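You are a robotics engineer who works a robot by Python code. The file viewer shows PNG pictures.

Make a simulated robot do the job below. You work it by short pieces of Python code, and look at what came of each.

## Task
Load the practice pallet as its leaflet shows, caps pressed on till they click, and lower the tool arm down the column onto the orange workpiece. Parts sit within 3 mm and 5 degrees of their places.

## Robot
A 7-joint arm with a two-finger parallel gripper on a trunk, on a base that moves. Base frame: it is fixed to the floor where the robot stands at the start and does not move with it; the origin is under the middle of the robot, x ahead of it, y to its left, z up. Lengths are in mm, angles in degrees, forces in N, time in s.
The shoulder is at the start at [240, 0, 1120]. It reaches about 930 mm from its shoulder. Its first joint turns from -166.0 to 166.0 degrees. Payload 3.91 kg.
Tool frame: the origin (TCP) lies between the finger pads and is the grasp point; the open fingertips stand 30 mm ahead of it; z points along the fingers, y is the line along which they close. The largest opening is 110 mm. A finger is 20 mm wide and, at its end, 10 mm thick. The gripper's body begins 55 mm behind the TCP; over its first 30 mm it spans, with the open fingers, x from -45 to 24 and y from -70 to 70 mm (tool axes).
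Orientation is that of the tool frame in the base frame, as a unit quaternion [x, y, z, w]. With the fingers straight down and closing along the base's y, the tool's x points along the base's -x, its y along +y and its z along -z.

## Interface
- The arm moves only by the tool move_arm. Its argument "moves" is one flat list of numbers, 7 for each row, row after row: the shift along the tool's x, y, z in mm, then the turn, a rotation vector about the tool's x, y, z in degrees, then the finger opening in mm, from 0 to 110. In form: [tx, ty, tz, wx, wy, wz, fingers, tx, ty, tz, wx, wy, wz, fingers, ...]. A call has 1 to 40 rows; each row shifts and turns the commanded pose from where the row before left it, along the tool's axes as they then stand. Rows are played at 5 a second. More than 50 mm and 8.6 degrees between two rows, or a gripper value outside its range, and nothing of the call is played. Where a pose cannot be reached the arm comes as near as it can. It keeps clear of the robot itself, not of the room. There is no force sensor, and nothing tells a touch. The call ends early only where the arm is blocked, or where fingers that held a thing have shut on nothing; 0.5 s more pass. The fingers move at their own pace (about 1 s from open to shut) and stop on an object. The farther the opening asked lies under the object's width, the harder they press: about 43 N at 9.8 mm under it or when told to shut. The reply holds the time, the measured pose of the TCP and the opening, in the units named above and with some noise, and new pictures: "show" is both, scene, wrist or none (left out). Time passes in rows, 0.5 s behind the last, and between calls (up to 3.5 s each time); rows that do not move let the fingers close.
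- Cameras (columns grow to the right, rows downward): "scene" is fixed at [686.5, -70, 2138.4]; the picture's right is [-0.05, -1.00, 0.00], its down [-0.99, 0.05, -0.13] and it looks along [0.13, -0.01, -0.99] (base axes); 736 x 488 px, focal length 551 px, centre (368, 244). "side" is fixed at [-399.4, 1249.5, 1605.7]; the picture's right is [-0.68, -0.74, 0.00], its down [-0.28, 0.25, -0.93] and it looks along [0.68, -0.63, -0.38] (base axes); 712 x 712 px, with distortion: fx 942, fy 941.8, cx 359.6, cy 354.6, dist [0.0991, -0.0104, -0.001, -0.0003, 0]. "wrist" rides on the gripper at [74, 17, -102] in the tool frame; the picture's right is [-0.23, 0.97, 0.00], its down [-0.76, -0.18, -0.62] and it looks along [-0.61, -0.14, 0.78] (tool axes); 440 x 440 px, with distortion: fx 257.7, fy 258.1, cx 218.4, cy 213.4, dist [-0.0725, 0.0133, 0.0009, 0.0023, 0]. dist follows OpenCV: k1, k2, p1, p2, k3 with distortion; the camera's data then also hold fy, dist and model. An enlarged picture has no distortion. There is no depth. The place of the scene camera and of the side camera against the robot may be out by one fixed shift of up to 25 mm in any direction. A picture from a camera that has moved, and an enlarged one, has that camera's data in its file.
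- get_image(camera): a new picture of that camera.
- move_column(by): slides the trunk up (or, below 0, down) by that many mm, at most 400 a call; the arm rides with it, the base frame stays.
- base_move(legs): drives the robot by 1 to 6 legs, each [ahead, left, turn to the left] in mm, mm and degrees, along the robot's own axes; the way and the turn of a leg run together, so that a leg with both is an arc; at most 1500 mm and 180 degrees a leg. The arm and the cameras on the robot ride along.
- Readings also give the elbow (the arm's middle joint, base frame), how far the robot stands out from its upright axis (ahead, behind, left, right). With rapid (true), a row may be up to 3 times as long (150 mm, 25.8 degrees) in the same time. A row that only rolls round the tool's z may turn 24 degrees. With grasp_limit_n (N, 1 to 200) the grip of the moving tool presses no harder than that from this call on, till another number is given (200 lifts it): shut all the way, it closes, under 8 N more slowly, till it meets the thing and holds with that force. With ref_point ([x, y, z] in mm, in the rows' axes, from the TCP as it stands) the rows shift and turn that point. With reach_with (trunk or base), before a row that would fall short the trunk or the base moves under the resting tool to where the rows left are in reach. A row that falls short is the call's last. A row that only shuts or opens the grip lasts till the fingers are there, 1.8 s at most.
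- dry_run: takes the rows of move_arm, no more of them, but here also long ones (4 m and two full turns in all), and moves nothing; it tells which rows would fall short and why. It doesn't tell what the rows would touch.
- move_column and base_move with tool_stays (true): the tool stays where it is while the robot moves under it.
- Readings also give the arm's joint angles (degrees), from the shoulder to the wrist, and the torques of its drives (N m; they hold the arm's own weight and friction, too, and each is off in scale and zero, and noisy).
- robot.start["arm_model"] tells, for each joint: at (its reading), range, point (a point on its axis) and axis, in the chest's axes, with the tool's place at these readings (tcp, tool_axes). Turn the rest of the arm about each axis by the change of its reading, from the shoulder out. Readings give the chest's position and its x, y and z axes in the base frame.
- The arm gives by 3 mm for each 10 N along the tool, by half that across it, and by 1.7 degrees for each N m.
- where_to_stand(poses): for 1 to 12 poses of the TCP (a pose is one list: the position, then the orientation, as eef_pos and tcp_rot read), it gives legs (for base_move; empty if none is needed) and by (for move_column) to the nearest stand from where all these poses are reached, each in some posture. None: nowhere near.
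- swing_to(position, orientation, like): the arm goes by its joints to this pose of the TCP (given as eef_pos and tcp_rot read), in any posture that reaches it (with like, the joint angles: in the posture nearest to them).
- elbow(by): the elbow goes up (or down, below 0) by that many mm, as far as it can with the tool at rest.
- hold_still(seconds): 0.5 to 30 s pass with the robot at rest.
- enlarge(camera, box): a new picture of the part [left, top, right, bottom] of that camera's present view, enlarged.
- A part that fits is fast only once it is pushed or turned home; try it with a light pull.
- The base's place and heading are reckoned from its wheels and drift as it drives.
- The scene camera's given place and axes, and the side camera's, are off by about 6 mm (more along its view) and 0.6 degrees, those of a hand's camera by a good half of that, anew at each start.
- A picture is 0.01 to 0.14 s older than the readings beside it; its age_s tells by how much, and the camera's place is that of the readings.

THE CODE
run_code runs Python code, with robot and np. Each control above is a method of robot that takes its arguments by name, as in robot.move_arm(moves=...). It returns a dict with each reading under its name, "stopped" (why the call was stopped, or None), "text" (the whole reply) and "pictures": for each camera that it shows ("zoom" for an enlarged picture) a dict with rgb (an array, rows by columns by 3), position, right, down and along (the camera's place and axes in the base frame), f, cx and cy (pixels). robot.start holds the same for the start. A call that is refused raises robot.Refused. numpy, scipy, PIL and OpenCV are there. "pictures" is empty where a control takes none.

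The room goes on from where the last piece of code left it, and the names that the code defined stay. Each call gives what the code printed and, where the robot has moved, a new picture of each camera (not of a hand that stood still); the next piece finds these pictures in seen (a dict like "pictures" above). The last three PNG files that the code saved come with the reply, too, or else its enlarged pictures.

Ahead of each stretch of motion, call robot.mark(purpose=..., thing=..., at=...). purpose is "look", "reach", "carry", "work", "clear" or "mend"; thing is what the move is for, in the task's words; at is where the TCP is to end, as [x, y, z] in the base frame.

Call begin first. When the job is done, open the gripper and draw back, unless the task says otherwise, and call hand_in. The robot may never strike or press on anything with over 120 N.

Request:
begin()

```text
The code runs in /workdir/runs/start0.
time: 0.0
eef_pos: [428.2, -221.7, 1220.3]
tcp_rot: [0.0, 1.0, 0.0, 0.0]
opening: 109.8
joint angles: [-18.7, 111.1, 47.6, 120.1, 47.7, 111.3, 62.0]
joint torques: [0.61, 13.13, -4.97, -4.08, 0.07, -0.01, -0.13]
elbow: [560.2, 79.7, 1275.1]
trunk travel left (down, up): [-635.0, 47.0]
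robot x, y, heading: [-1.8, -3.9, -0.0]
stands out: [636.0, 340.0, 340.0, 340.0]
chest position: [139.6, -0.7, 1119.8]
chest axes: [[1.0, 0.0, 0.0], [0.0, 1.0, 0.0], [0.0, 0.0, 1.0]]
at 0 s; pictures: scene, wrist, side
```

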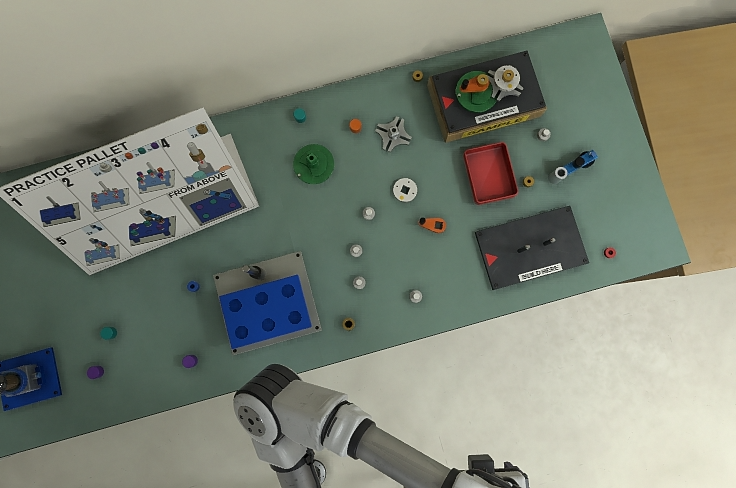

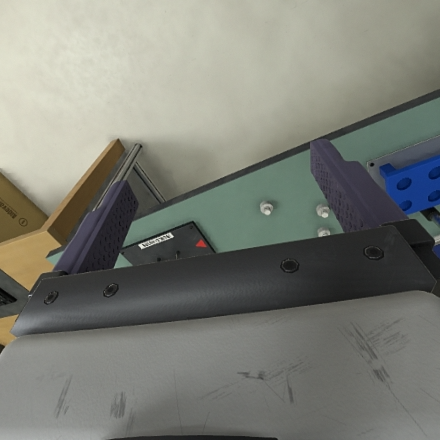

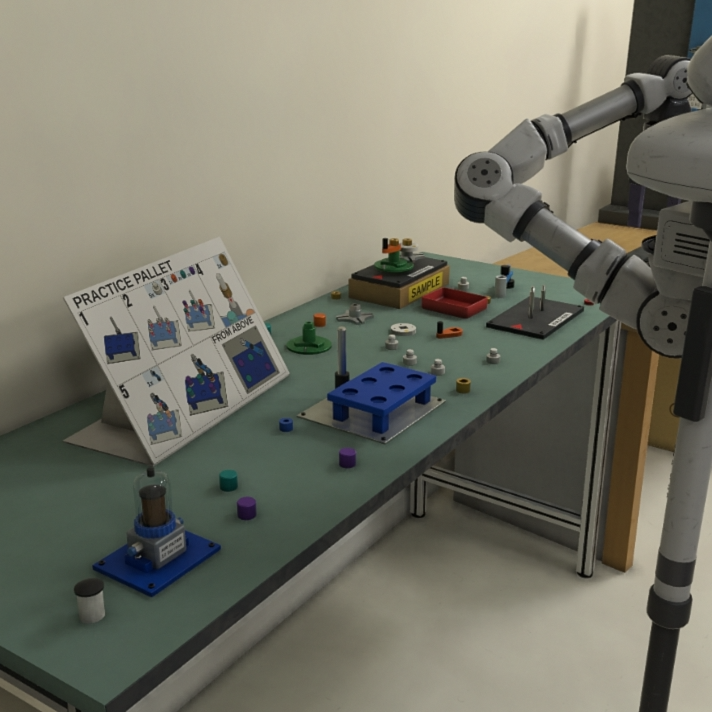

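```python
from PIL import Image
import cv2
def save(p,name):
    Image.fromarray(p['rgb'] if isinstance(p,dict) else p).save(name)
print(robot.start.keys())
print(robot.start['arm_model'])
r=robot.enlarge(camera='scene',box=[0,100,270,280]); save(r['pictures']['zoom'],'a.png'); print(r['text']); print({k:v for k,v in r['pictures']['zoom'].items() if k!='rgb'}, r['pictures']['zoom']['rgb'].shape)
r=robot.enlarge(camera='side',box=[55,230,295,470]); save(r['pictures']['zoom'],'b.png')
for c in ['scene','side','wrist']: print({k:v for k,v in robot.start['pictures'][c].items() if k!='rgb'})
```

```text
dict_keys(['stopped', 'text', 'time', 'eef_pos', 'tcp_rot', 'opening', 'joint angles', 'joint torques', 'elbow', 'trunk travel left (down, up)', 'robot x, y, heading', 'stands out', 'chest position', 'chest axes', 'pictures', 'arm_model'])
{'at': [-18.69, 111.13, 47.58, 120.13, 47.66, 111.27, 61.98], 'range': [[-164.0, 164.0], [-66.0, 124.0], [-147.0, 147.0], [2.0, 147.0], [-164.0, 164.0], [-115.0, 115.0], [-172.0, 172.0]], 'point': [[100.0, 0.0, 100.0], [100.0, 0.0, 0.0], [195.4, 32.3, 38.9], [418.3, 80.2, 152.0], [394.9, -19.2, 216.0], [287.6, -220.5, 304.9], [287.6, -220.5, 234.9]], 'axis': [[0.0, 0.0, -1.0], [0.3204, -0.9473, 0.0], [0.8836, 0.2988, 0.3605], [0.4682, -0.5538, -0.6886], [-0.4383, -0.8222, 0.3632], [0.8825, -0.4703, 0.0002], [-0.0001, -0.0006, -1.0]], 'slides': [False, False, False, False, False, False, False], 'tcp': [287.6, -220.6, 99.9], 'tool_axes': [[-1.0, 0.0006, 0.0001], [0.0006, 1.0, -0.0006], [-0.0001, -0.0006, -1.0]]}
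2.71 times; it has an f, cx and cy of its own
{'position': array([ 686.5,  -70. , 2138.4]), 'right': array([-0.0491, -0.9988,  0.    ]), 'down': array([-0.99  ,  0.0486, -0.1324]), 'along': array([ 0.1322, -0.0065, -0.9912]), 'f': 1493.4, 'cx': 997.7, 'cy': 390.4, 'age_s': 0.096} (488, 736, 3)
{'position': array([ 686.5,  -70. , 2138.4]), 'right': array([-0.0491, -0.9988,  0.    ]), 'down': array([-0.99  ,  0.0486, -0.1324]), 'along': array([ 0.1322, -0.0065, -0.9912]), 'f': 550.8, 'cx': 368.0, 'cy': 244.0, 'age_s': 0.096}
{'position': array([-399.4, 1249.5, 1605.7]), 'right': array([-0.6761, -0.7368,  0.    ]), 'down': array([-0.2766,  0.2537, -0.9269]), 'along': array([ 0.683 , -0.6266, -0.3753]), 'f': 942.0, 'cx': 359.6, 'cy': 354.6, 'fy': 941.8, 'dist': array([ 0.0991, -0.0104, -0.001 , -0.0003,  0.    ]), 'model': 'radial', 'age_s': 0.1}
{'position': array([ 355.1, -203.4, 1321.3]), 'right': array([ 2.276e-01,  9.738e-01, -1.000e-04]), 'down': array([ 0.7612, -0.1779,  0.6237]), 'along': array([ 0.6073, -0.142 , -0.7816]), 'f': 257.7, 'cx': 218.4, 'cy': 213.4, 'fy': 258.1, 'dist': array([-0.0725,  0.0133,  0.0009,  0.0023,  0.    ]), 'model': 'radial', 'age_s': 0.05}
at 0 s; pictures: a.png, b.png
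```

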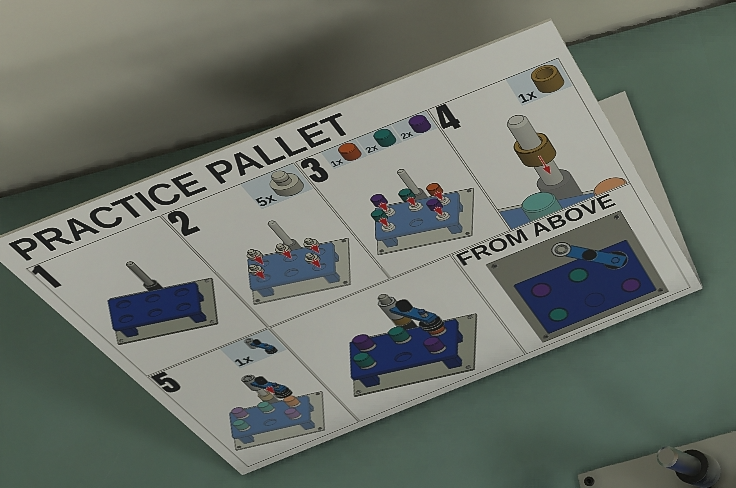

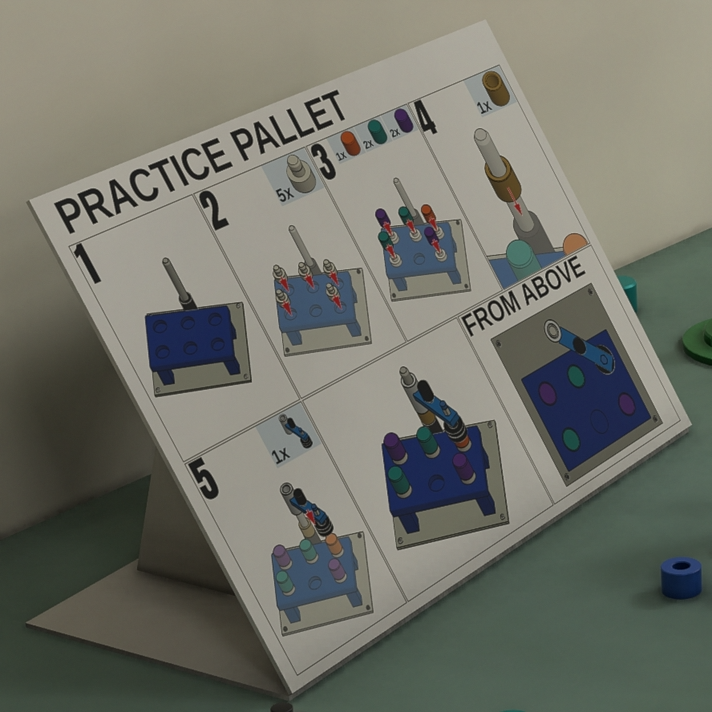

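```python
def zoom(cam,box,name=None):
    r=robot.enlarge(camera=cam,box=[int(b) for b in box]); p=r['pictures']['zoom']
    if name: save(p,name)
    return p
zoom('scene',[70,130,190,215],'a.png'); zoom('scene',[140,110,262,192],'b.png'); zoom('scene',[140,160,262,242],'c.png')
```

```text
at 0 s; pictures: a.png, b.png, c.png
```

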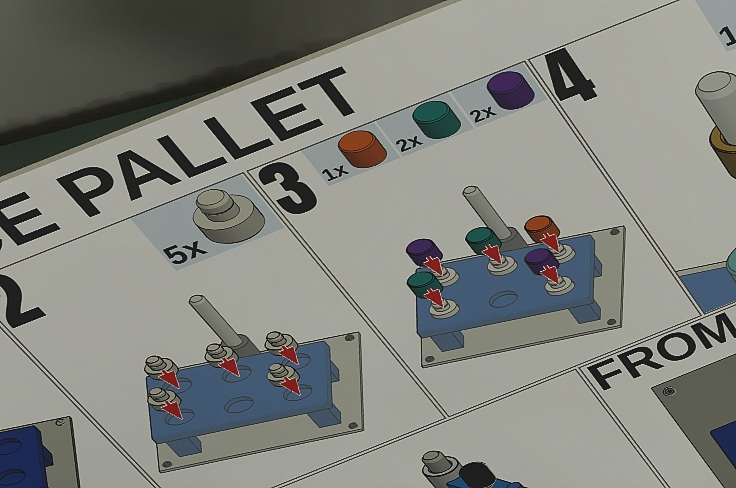

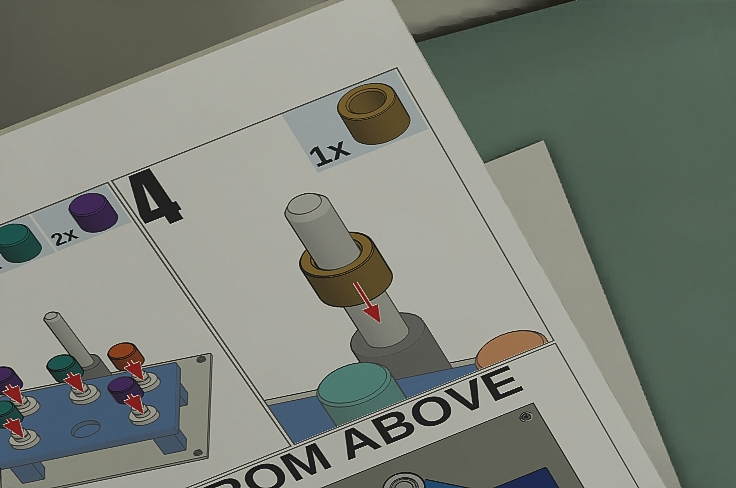

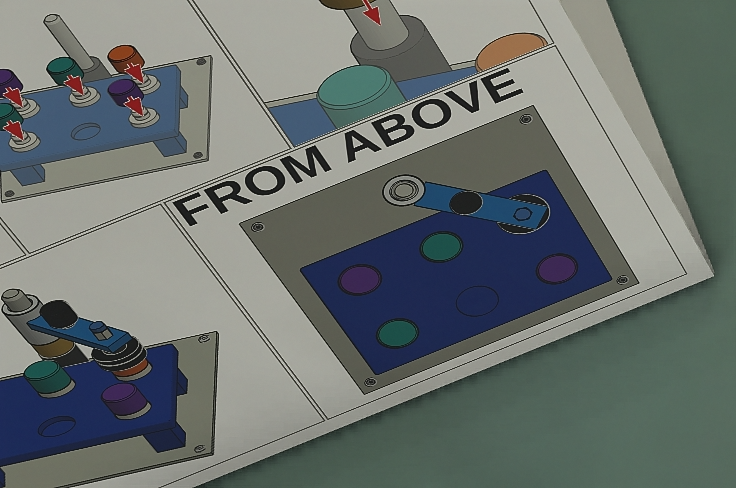

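```python
zoom('scene',[65,195,187,277],'a.png'); zoom('side',[170,320,290,440],'b.png'); zoom('side',[140,235,260,355],'c.png')
```

```text
at 0 s; pictures: a.png, b.png, c.png
```

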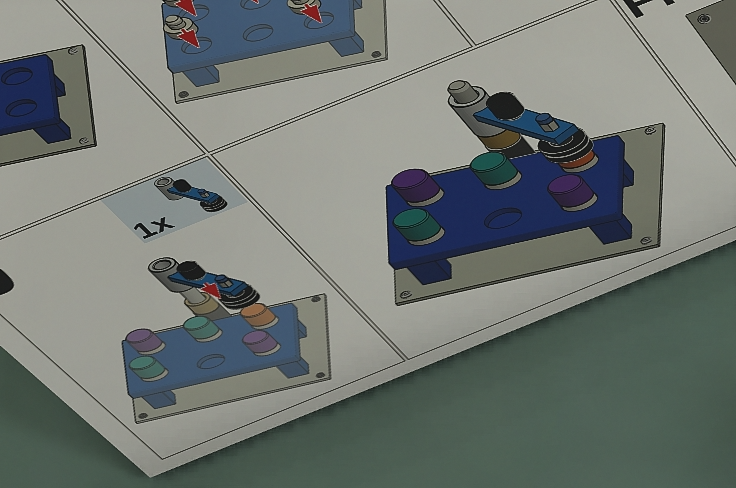

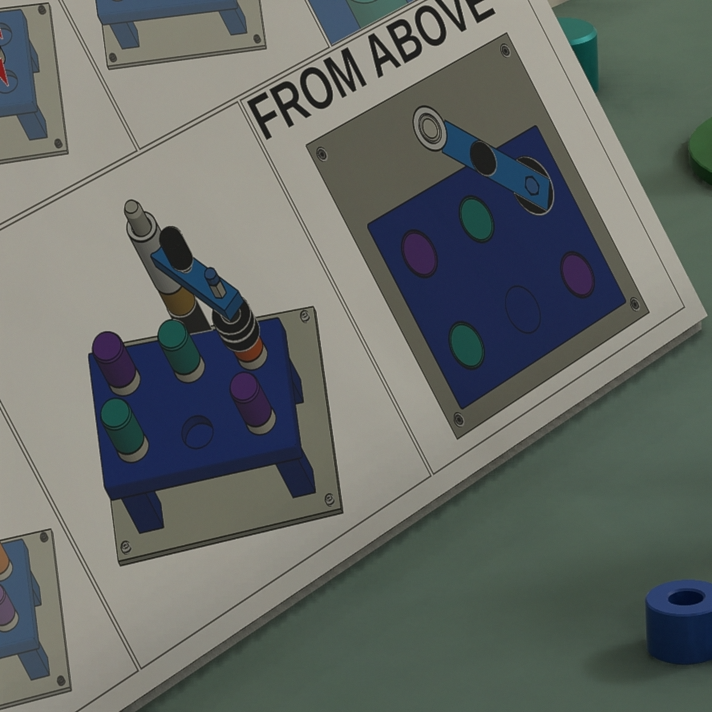

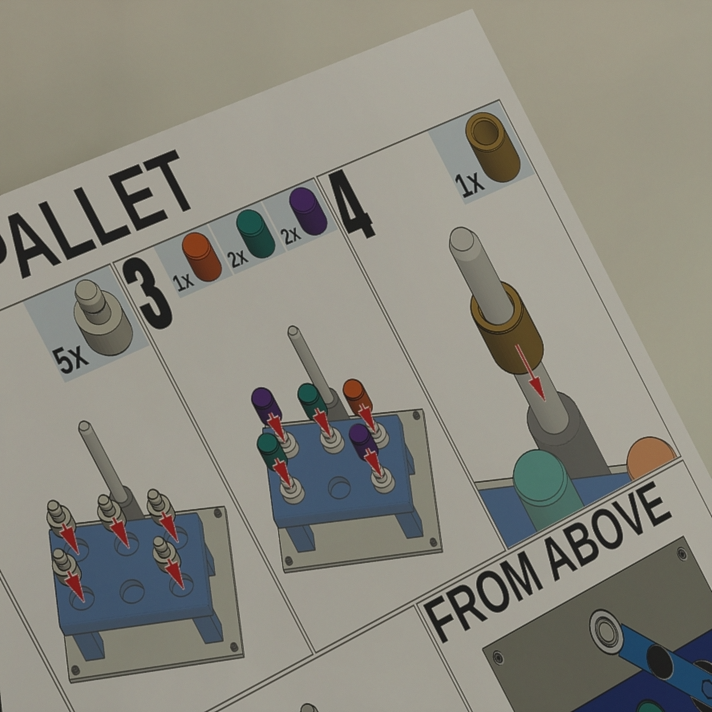

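```python
zoom('scene',[170,230,380,380],'a.png'); zoom('scene',[500,110,640,210],'b.png'); zoom('scene',[280,55,480,245],'c.png')
```

```text
at 0 s; pictures: a.png, b.png, c.png
```

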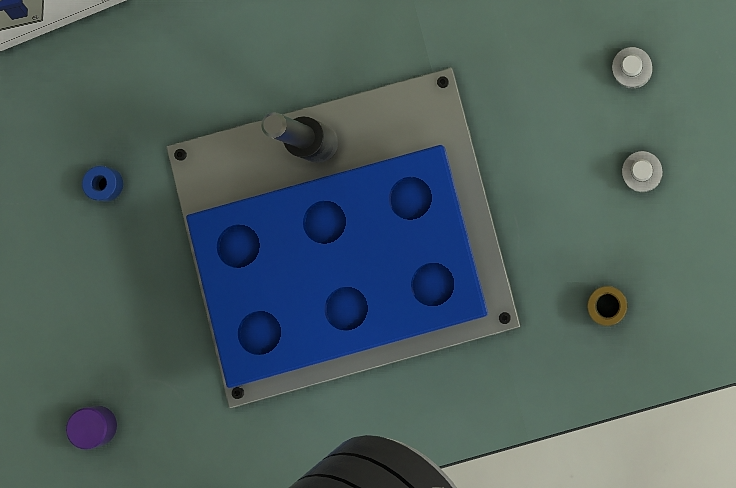

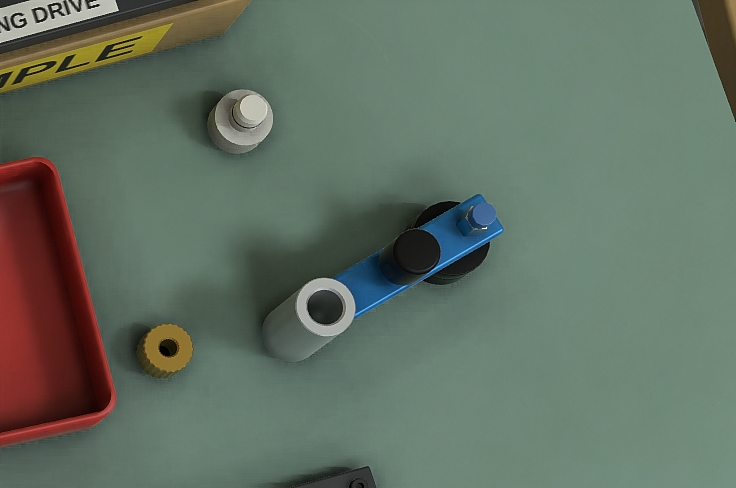

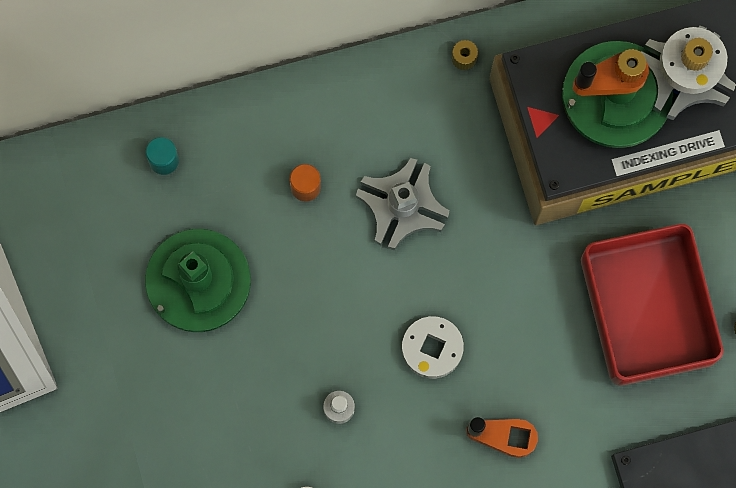

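```python
zoom('side',[270,300,450,480],'a.png'); zoom('side',[440,240,560,360],'b.png'); zoom('side',[380,310,510,440],'c.png')
```

```text
at 0 s; pictures: a.png, b.png, c.png
```

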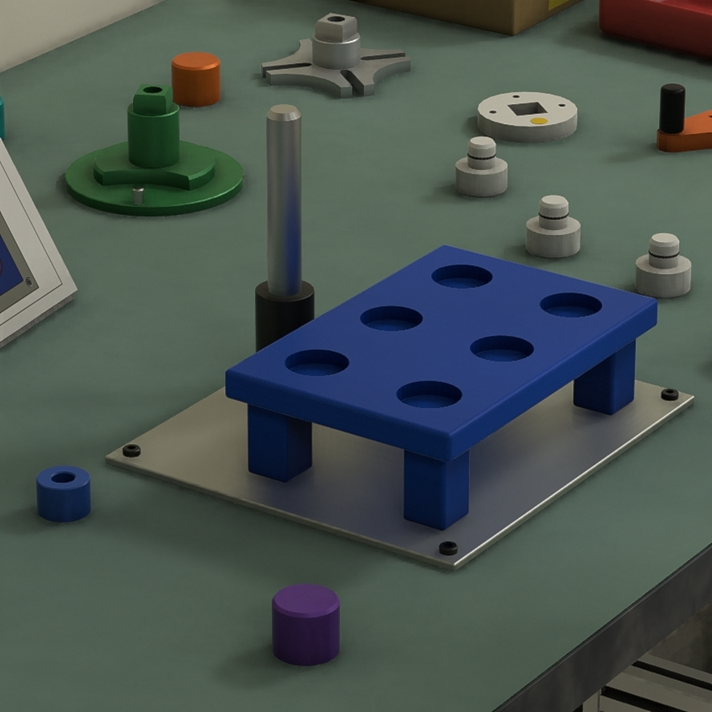

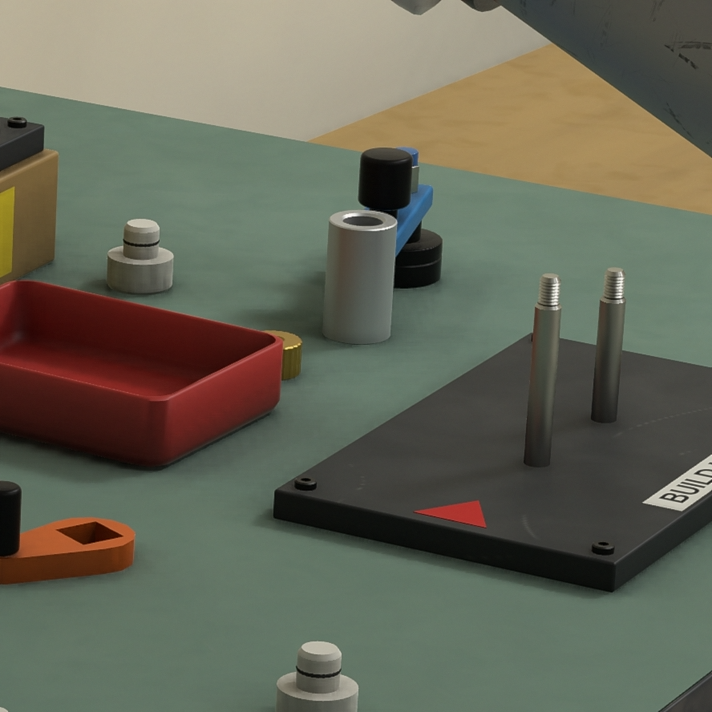

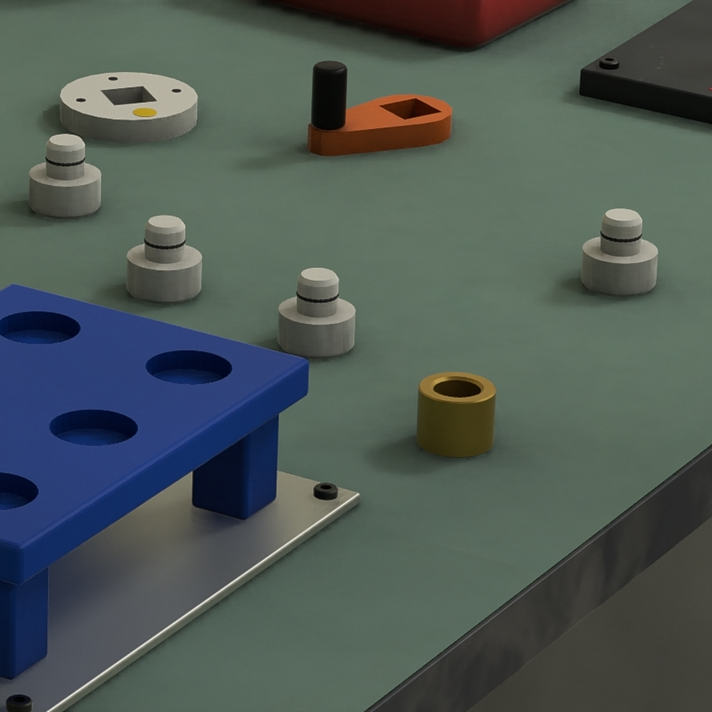

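```python
from scipy.spatial.transform import Rotation as Rot
from scipy.optimize import least_squares
np.set_printoptions(precision=2,suppress=True,linewidth=150)
def camR(p):
    R=np.array([p['right'],p['down'],p['along']],float)
    u,s,vt=np.linalg.svd(R); return u@vt
def ray(p,u,v):
    if p.get('dist') is not None:
        K=np.array([[p['f'],0,p['cx']],[0,p.get('fy',p['f']),p['cy']],[0,0,1]])
        x,y=cv2.undistortPoints(np.array([[[u,v]]],float),K,np.array(p['dist'],float))[0,0]
    else: x,y=(u-p['cx'])/p['f'],(v-p['cy'])/p.get('fy',p['f'])
    d=camR(p).T@np.array([x,y,1.]); return np.array(p['position'],float),d/np.linalg.norm(d)
def proj(p,X):
    X=np.atleast_2d(np.array(X,float)); c=(X-np.array(p['position']))@camR(p).T
    if p.get('dist') is not None:
        K=np.array([[p['f'],0,p['cx']],[0,p.get('fy',p['f']),p['cy']],[0,0,1]])
        return cv2.projectPoints(c,np.zeros(3),np.zeros(3),K,np.array(p['dist'],float))[0][:,0]
    return np.c_[p['cx']+p['f']*c[:,0]/c[:,2],p['cy']+p.get('fy',p['f'])*c[:,1]/c[:,2]]
def onz(p,u,v,z):
    o,d=ray(p,u,v); return o+d*(z-o[2])/d[2]
def tri(*obs):
    A=np.zeros((3,3));b=np.zeros(3);rs=[ray(*o) for o in obs]
    for o,d in rs:
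        M=np.eye(3)-np.outer(d,d);A+=M;b+=M@o
    X=np.linalg.solve(A,b)
    return X,[round(float(np.linalg.norm(np.cross(X-o,d))),2) for o,d in rs]
S0=robot.start['pictures']['scene'];D0=robot.start['pictures']['side'];W0=robot.start['pictures']['wrist']
za=zoom('scene',[170,230,380,380]); zb=zoom('side',[270,300,450,480]); zc=zoom('side',[380,310,510,440]); zd=zoom('scene',[500,110,640,210]); ze=zoom('side',[440,240,560,360]); zf=zoom('scene',[280,55,480,245])
L={'screwBL':((za,180,154),(zb,131,449)),'screwFL':((za,237,393),(zb,448,546)),'screwFR':((za,504,318),(zb,669,392)),
'cornerFL':((za,230,407),(zb,455,565)),
'coltop':((za,274,125),(zb,284,110)),'hBL':((za,238,246),(zb,317,362)),'hBM':((za,324,222),(zb,391,318)),'hBR':((za,410,198),(zb,462,276)),
'hFL':((za,259,332),(zb,429,394)),'hFM':((za,346,308),(zb,502,348)),'hFR':((za,432,284),(zb,571,305)),
'pinA':((za,642,170),(zb,664,239)),'pinB':((za,632,65),(zb,553,201)),'pinC':((zf,339.5,404),(zb,482,142)),'sleeve':((za,607,306),(zc,457,385)),'purple':((za,88,428),(zb,306,599)),
'pinE':((zd,252,108),(ze,142,224)),'tube':((zd,325,307),(ze,363,220)),'knob':((zd,416,251),(ze,386,154)),'orange':((zf,305,180),(zb,195,61))}
for k,v in L.items(): print(k,*tri(*v))
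zoom('wrist',[230,130,440,300],'a.png')
```

```text
screwBL [800.37 278.7  865.32] [6.54, 6.54]
screwFL [631.27 240.28 866.82] [6.35, 6.35]
screwFR [674.65  52.57 867.24] [7.2, 7.2]
cornerFL [621.48 245.92 863.38] [6.02, 6.02]
coltop [ 803.85  180.91 1005.32] [6.43, 6.43]
hBL [731.52 226.16 916.18] [6.32, 6.32]
hBM [745.12 167.64 916.13] [6.58, 6.58]
hBR [758.65 108.8  916.19] [6.7, 6.7]
hFL [673.09 212.71 916.34] [6.08, 6.08]
hFM [686.49 153.89 916.41] [6.39, 6.39]
hFR [699.85  95.44 916.35] [6.53, 6.53]
pinA [772.72 -48.86 887.28] [7.79, 7.79]
pinB [847.13 -44.97 886.72] [8.16, 8.16]
pinC [933.58 -78.32 886.25] [8.38, 8.38]
sleeve [679.85 -20.4  882.41] [7.48, 7.48]
purple [613.19 339.09 883.21] [6.22, 6.22]
pinE [1106.27 -504.54  886.23] [9.95, 9.95]
tube [1000.4  -521.62  909.37] [9.97, 9.97]
knob [1020.94 -560.27  925.59] [10.05, 10.05]
orange [1146.82  -56.43  880.77] [8.9, 8.9]
at 0 s; pictures: a.png
```

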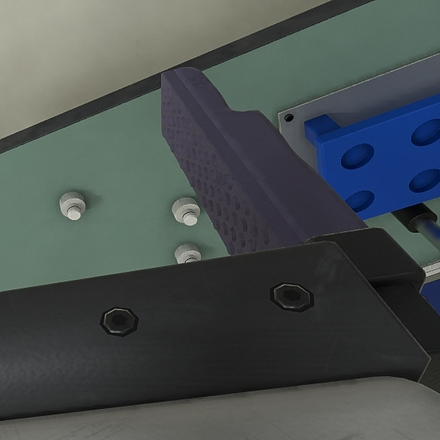

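```python
for i in range(5):
    r=robot.get_image(camera='wrist'); p=r['pictures']['wrist']; print(list(r.keys()),r['text'][:200],p['position'],p['right']*100,p['down']*100)
zw1=zoom('wrist',[290,125,400,235],'a.png'); zw2=zoom('wrist',[45,170,155,280],'b.png')
print(zw1['position'],zw2['position'])
zoom('side',[560,100,712,252],'c.png')
print(onz(S0,0,457,861),onz(S0,688,262,861))
```

```text
['stopped', 'text', 'taken', 'pictures'] taken [ 355.1 -203.4 1321.3] [22.76 97.38 -0.01] [ 76.12 -17.79  62.37]
['stopped', 'text', 'taken', 'pictures'] taken [ 355.1 -203.4 1321.3] [22.76 97.38 -0.01] [ 76.12 -17.79  62.37]
['stopped', 'text', 'taken', 'pictures'] taken [ 355.1 -203.4 1321.3] [22.76 97.38 -0.01] [ 76.12 -17.79  62.37]
['stopped', 'text', 'taken', 'pictures'] taken [ 355.1 -203.4 1321.3] [22.76 97.38 -0.01] [ 76.12 -17.79  62.37]
['stopped', 'text', 'taken', 'pictures'] taken [ 355.1 -203.4 1321.3] [22.76 97.38 -0.01] [ 76.12 -17.79  62.37]
[ 355.1 -203.4 1321.3] [ 355.1 -203.4 1321.3]
[419.55 762.84 861.  ] [ 778.07 -820.88  861.  ]
at 0 s; pictures: a.png, b.png, c.png
```

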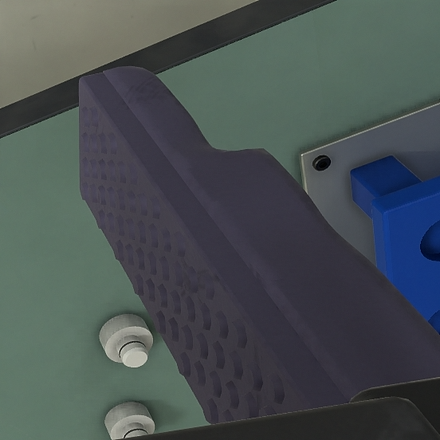

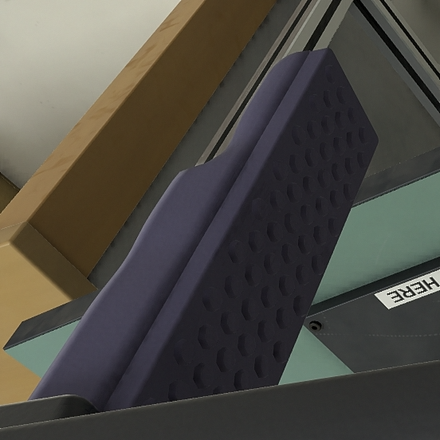

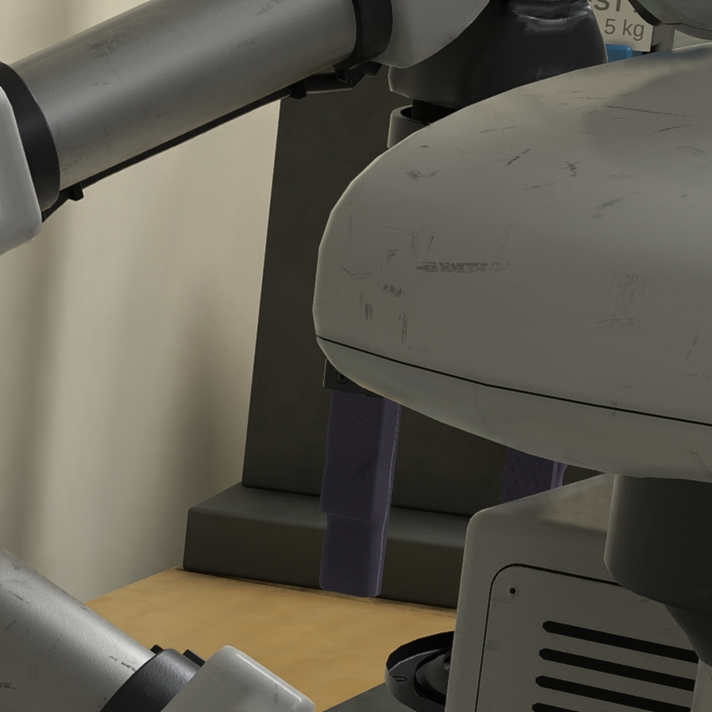

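```python
zs1=zoom('side',[560,100,712,252])
zg=zoom('scene',[0,310,150,410],'a.png'); zh=zoom('side',[85,450,265,630],'b.png'); zi=zoom('scene',[400,190,590,316],'c.png')
```

```text
at 0 s; pictures: a.png, b.png, c.png
```

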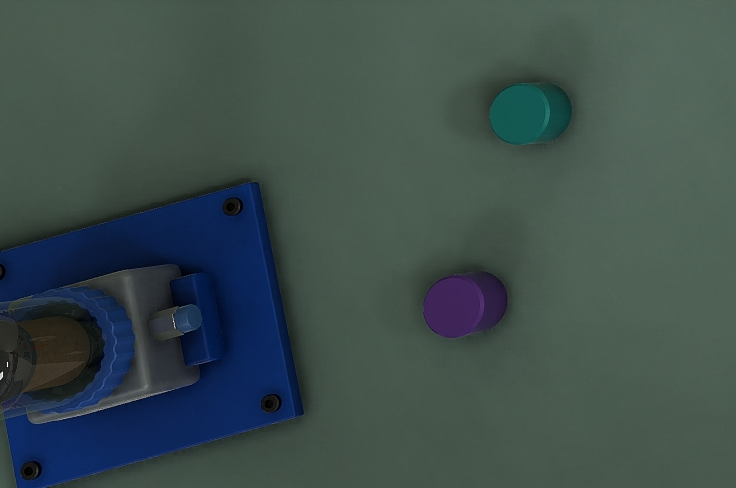

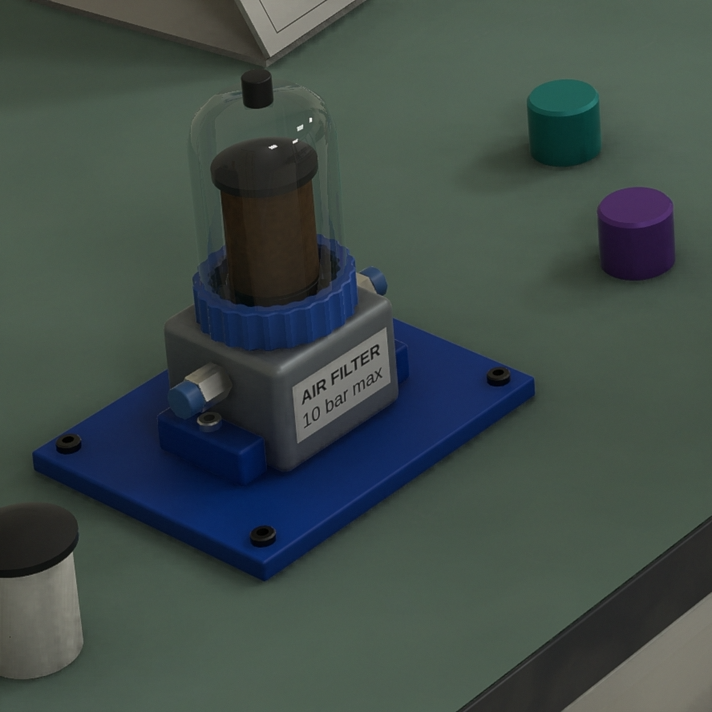

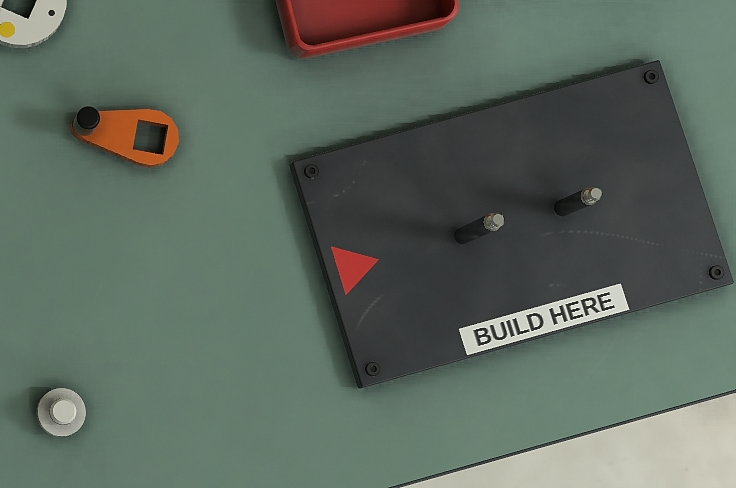

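```python
zw3=zoom('wrist',[360,145,440,225],'a.png'); zw4=zoom('wrist',[255,170,335,250],'b.png'); zw5=zoom('wrist',[115,185,220,290],'c.png')
zl1=zoom('scene',[0,100,270,280]); zl2=zoom('side',[55,230,295,470])
```

```text
at 0 s; pictures: a.png, b.png, c.png
```

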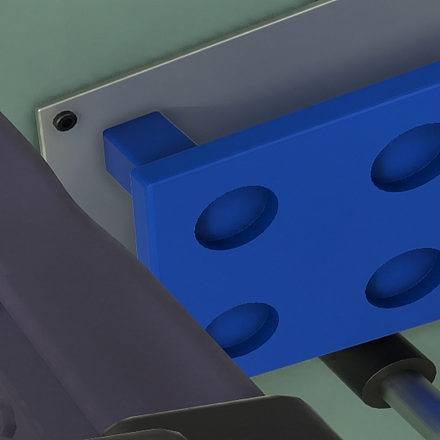

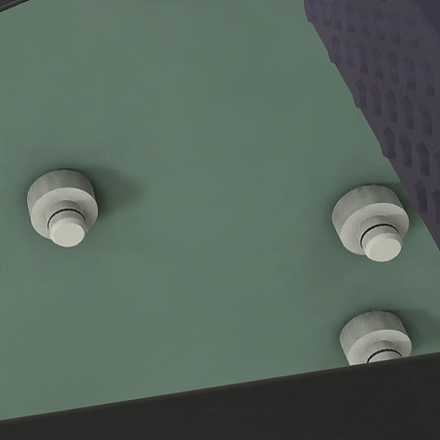

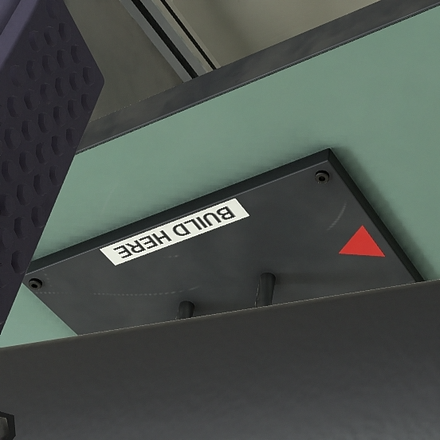

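```python
L={k:list(v) for k,v in L.items()}
L['teal1']=[(zg,517,113.5),(zh,563,96)]; L['purple2']=[(zg,451,307),(zh,636,205.5)]
L['af1']=[(zg,269.5,403),(zh,498,373)]; L['af2']=[(zg,29,470),(zh,262,532.5)]
L['pinD']=[(zi,64,411.5),(zc,622,214),(zw4,68,234)]
L['pinA'].append((zw4,383,248)); L['screwFR'].append((zw3,66,122.5)); L['hFR'].append((zw3,236.5,218))
L['bh1']=[(zi,373,369),(ze,603,545),(zw5,322,177.5)]; L['bh2']=[(zi,311.5,170.5),(ze,305.5,481.5)]; L['bh3']=[(zi,716,272),(zw5,35,284.5)]
L['t1']=[(zi,331,246),(ze,415,512),(zw5,385,257)];L['t2']=[(zi,346,295),(ze,487,527.5),(zw5,362,225)];L['t3']=[(zi,379,259.5),(ze,480,500.5),(zw5,338,254)]
L['post1']=[(zi,496,220.5),(ze,549.5,275.5)];L['post2']=[(zi,594.5,194),(ze,615.5,270)]
L['lf1']=[(zl1,558,58),(zl2,499,65)];L['lf2']=[(zl1,26,268),(zl2,69,245.5)];L['lf3']=[(zl1,249,466),(zl2,298,675)];L['lf4']=[(zl1,690,288),(zl2,679,421)]
def quatR(q): return Rot.from_quat(q).as_matrix()
WP=np.array([74,17,-102.])
Rt0=quatR(robot.start['tcp_rot']); WR=camR(W0)@Rt0; print(WR*100)
def corr(p,c):
    # c: rotvec(deg, cam axes), translation (cam axes)
    q=dict(p); R=camR(p); R2=Rot.from_rotvec(np.radians(c[:3])).as_matrix()@R
    q['right'],q['down'],q['along']=R2; q['position']=np.array(p['position'])+R.T@c[3:6]; return q
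def which(p):
    if np.linalg.norm(p['position']-S0['position'])<1: return 0
    if np.linalg.norm(p['position']-D0['position'])<1: return 1
    return 2
keys=list(L); X0=np.array([tri(*L[k])[0] for k in keys])
T0=np.array(robot.start['eef_pos'])
print('cam in tool',Rt0.T@(W0['position']-T0))
def res(x,verbose=False):
    C=x[:18].reshape(3,6); sh=x[18:21]; fw,fz=x[21:23]; X=x[23:].reshape(-1,3); r=[]
    for k,P in zip(keys,X):
        for p,u,v in L[k]:
            e=proj(corr(p,C[which(p)]),P)[0]-[u,v]; r+=list(e/0.8)
            if verbose and np.abs(e).max()>1.2: print(k,which(p),e)
    for g in (['hBL','hBM','hBR','hFL','hFM','hFR'],['pinA','pinB','pinC','pinD','pinE'],['purple','purple2','teal1','orange'],['bh1','bh2','bh3'],['screwBL','screwFL','screwFR']):
        z=np.array([X[keys.index(k),2] for k in g]); r+=list((z-z.mean())/0.1)
    for p,uv,t in ((zw1,(79,76),(fw,55,fz)),(zw1,(81,197),(-fw,55,fz)),(zw2,(331,48),(fw,-55,fz)),(zw2,(379,141),(-fw,-55,fz)),(zs1,(349,595),(0,63,30))):
        e=proj(corr(p,C[which(p)]),T0+Rt0@np.array(t))[0]-uv; r+=list(e/4)
        if verbose: print('finger',e)
    r+=[(fw-9.5)/1,(fz-30)/1]
    for i,p in enumerate((S0,D0)):
        r+=list(C[i,:3]/0.5)+list((C[i,3:]-camR(p)@sh)/[5,5,8])
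    r+=list(sh/13)+list(C[2,:3]/0.3)+list(C[2,3:]/[2.5,2.5,4])
    return np.array(r)
s=least_squares(res,np.r_[np.zeros(21),9.5,30,X0.ravel()]); res(s.x,True)
C=s.x[:18].reshape(3,6); print(C,s.x[18:23],s.cost); XP=dict(zip(keys,s.x[23:].reshape(-1,3)))
cov=np.linalg.inv(s.jac.T@s.jac); print(np.sqrt(np.diag(cov))[:29])
for k in keys: print(k,XP[k])
print(np.linalg.norm(XP['hBL']-XP['hBR']),np.linalg.norm(XP['hFL']-XP['hFR']),np.linalg.norm(XP['hBL']-XP['hFL']))
```

```text
[[-22.76  97.38   0.01]
 [-76.12 -17.79 -62.37]
 [-60.73 -14.2   78.17]]
cam in tool [  73.1   18.3 -101. ]
pinD 1 [0.44 1.3 ]
finger [0.1  0.92]
finger [-1.11 -3.1 ]
finger [-0.49 -0.73]
finger [2.06 1.57]
finger [ 1.17 -3.78]
[[-0.31  0.35  0.21  4.3  13.82 16.94]
 [-0.06 -0.22 -0.04  9.38 15.75  1.89]
 [ 0.18  0.07  0.18 -0.29 -0.28 -5.68]] [-10.19  -3.42 -14.6    9.87  29.5 ] 20.21359216481668
[0.17 0.1  0.15 2.36 3.91 3.93 0.04 0.15 0.09 4.94 2.04 7.34 0.16 0.17 0.13 0.59 0.84 0.97 4.92 4.67 4.57 0.34 0.88 2.48 2.57 2.2  1.91 2.27 2.2 ]
screwBL [789.02 275.77 855.21]
screwFL [621.02 237.19 855.22]
screwFR [664.45  50.   855.23]
cornerFL [611.18 242.73 851.73]
coltop [792.38 177.89 994.4 ]
hBL [720.67 223.06 904.98]
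hBM [734.19 164.8  904.97]
hBR [747.65 106.16 904.97]
hFL [662.41 209.6  904.96]
hFM [675.81 151.01 904.96]
hFR [689.11  92.85 904.97]
pinA [761.71 -50.95 876.14]
pinB [835.72 -46.52 876.17]
pinC [921.62 -79.49 876.17]
sleeve [669.47 -22.55 870.5 ]
purple [602.82 335.91 872.24]
pinE [1093.06 -503.29  876.17]
tube [ 988.08 -520.88  898.31]
knob [1008.42 -559.29  914.51]
orange [1133.13  -57.13  872.28]
teal1 [673.17 521.13 872.29]
purple2 [587.4  549.36 872.29]
af1 [547.32 638.62 858.98]
af2 [522.37 747.84 858.8 ]
pinD [ 724.8  -178.19  876.21]
bh1 [ 741.82 -362.04  862.74]
bh2 [ 861.13 -334.75  862.73]
bh3 [ 789.45 -568.9   862.72]
t1 [ 815.43 -343.49  860.78]
t2 [ 786.15 -350.03  860.72]
t3 [ 806.36 -371.28  860.88]
post1 [ 817.49 -420.05  936.62]
post2 [ 831.6  -481.34  922.15]
lf1 [1074.42  231.37 1088.09]
lf2 [ 936.87  608.66 1088.6 ]
lf3 [814.45 562.9  859.76]
lf4 [951.57 186.54 859.76]
119.96910807137841 119.76905057286878 59.78767179576231
at 0 s; pictures: none, as the robot has not moved
```

```python
CAL={'scene':C[0].copy(),'side':C[1].copy(),'wrist':C[2].copy()}
BASE={'scene':S0,'side':D0}
def zat(cam,P,half=None,base=None):
    b=base or BASE[cam]; u,v=proj(corr(b,CAL[cam]),P)[0]; H,W=b['rgb'].shape[:2]
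    hw=half or W/12; hh=hw*H/W
    u=np.clip(u,hw,W-hw); v=np.clip(v,hh,H-hh)
    p=zoom(cam,[round(u-hw),round(v-hh),round(u+hw),round(v+hh)]); p['cam']=cam; return p
def cc(p): return corr(p,CAL[p['cam']])
def crop(p,P,half=60,sc=4,pts=None,q=None,gain=1.0):
    q=q or cc(p); u,v=proj(q,P)[0]
    M=np.array([[sc,0,-sc*(u-half)],[0,sc,-sc*(v-half)]],float)
    im=cv2.warpAffine(p['rgb'],M,(int(2*half*sc),int(2*half*sc)),flags=cv2.INTER_CUBIC)
    im=np.clip(im*gain,0,255).astype(np.uint8)
    if pts is not None:
        for a,b in proj(q,pts): cv2.circle(im,(int(round(sc*(a-u+half))),int(round(sc*(b-v+half)))),1,(255,0,0),-1)
    return im
ZS={};ZD={}
for k in ['pinA','pinB','pinC','pinD','pinE','sleeve','purple','purple2','teal1','orange','hBL','hBM','hBR','hFL','hFM','hFR','coltop','tube','knob']:
    ZS[k]=zat('scene',XP[k]); ZD[k]=zat('side',XP[k]-[0,0,10])
XP['teal2']=onz(corr(zf,CAL['scene']),161,153,872.3); ZS['teal2']=zat('scene',XP['teal2']); print(XP['teal2'])
save(np.vstack([np.hstack([crop(ZD[k],XP[k]-[0,0,d],70,3,gain=1.5) for k,d in row]) for row in ((('pinA',13),('sleeve',10),('purple',11)),(('hFL',0),('coltop',10),('tube',0)))]),'a.png')
save(np.vstack([np.hstack([crop(ZS[k],XP[k]-[0,0,d],52.5,4,gain=1.3) for k,d in row]) for row in ((('pinA',0),('sleeve',0),('purple',0)),(('hFL',0),('coltop',0),('tube',0)))]),'b.png')
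for k in ['pinA','sleeve','purple','hFL','coltop','tube']:
    print(k,[ (lambda q:q['f']/((XP[k]-q['position'])@q['along']))(cc(Z[k]))*s_ for Z,s_ in ((ZD,3),(ZS,4))])
```

```text
[1164.59   73.77  872.3 ]
pinA [np.float64(9.069872397817106), np.float64(10.600741540954456)]
sleeve [np.float64(9.414021950973837), np.float64(10.604094940407448)]
purple [np.float64(11.056039304605942), np.float64(10.758923482608592)]
hFL [np.float64(10.328024530263265), np.float64(10.974870784934733)]
coltop [np.float64(9.95683876903988), np.float64(11.74058816758449)]
tube [np.float64(7.364616018802176), np.float64(10.462810424898832)]
at 0 s; pictures: a.png, b.png
```

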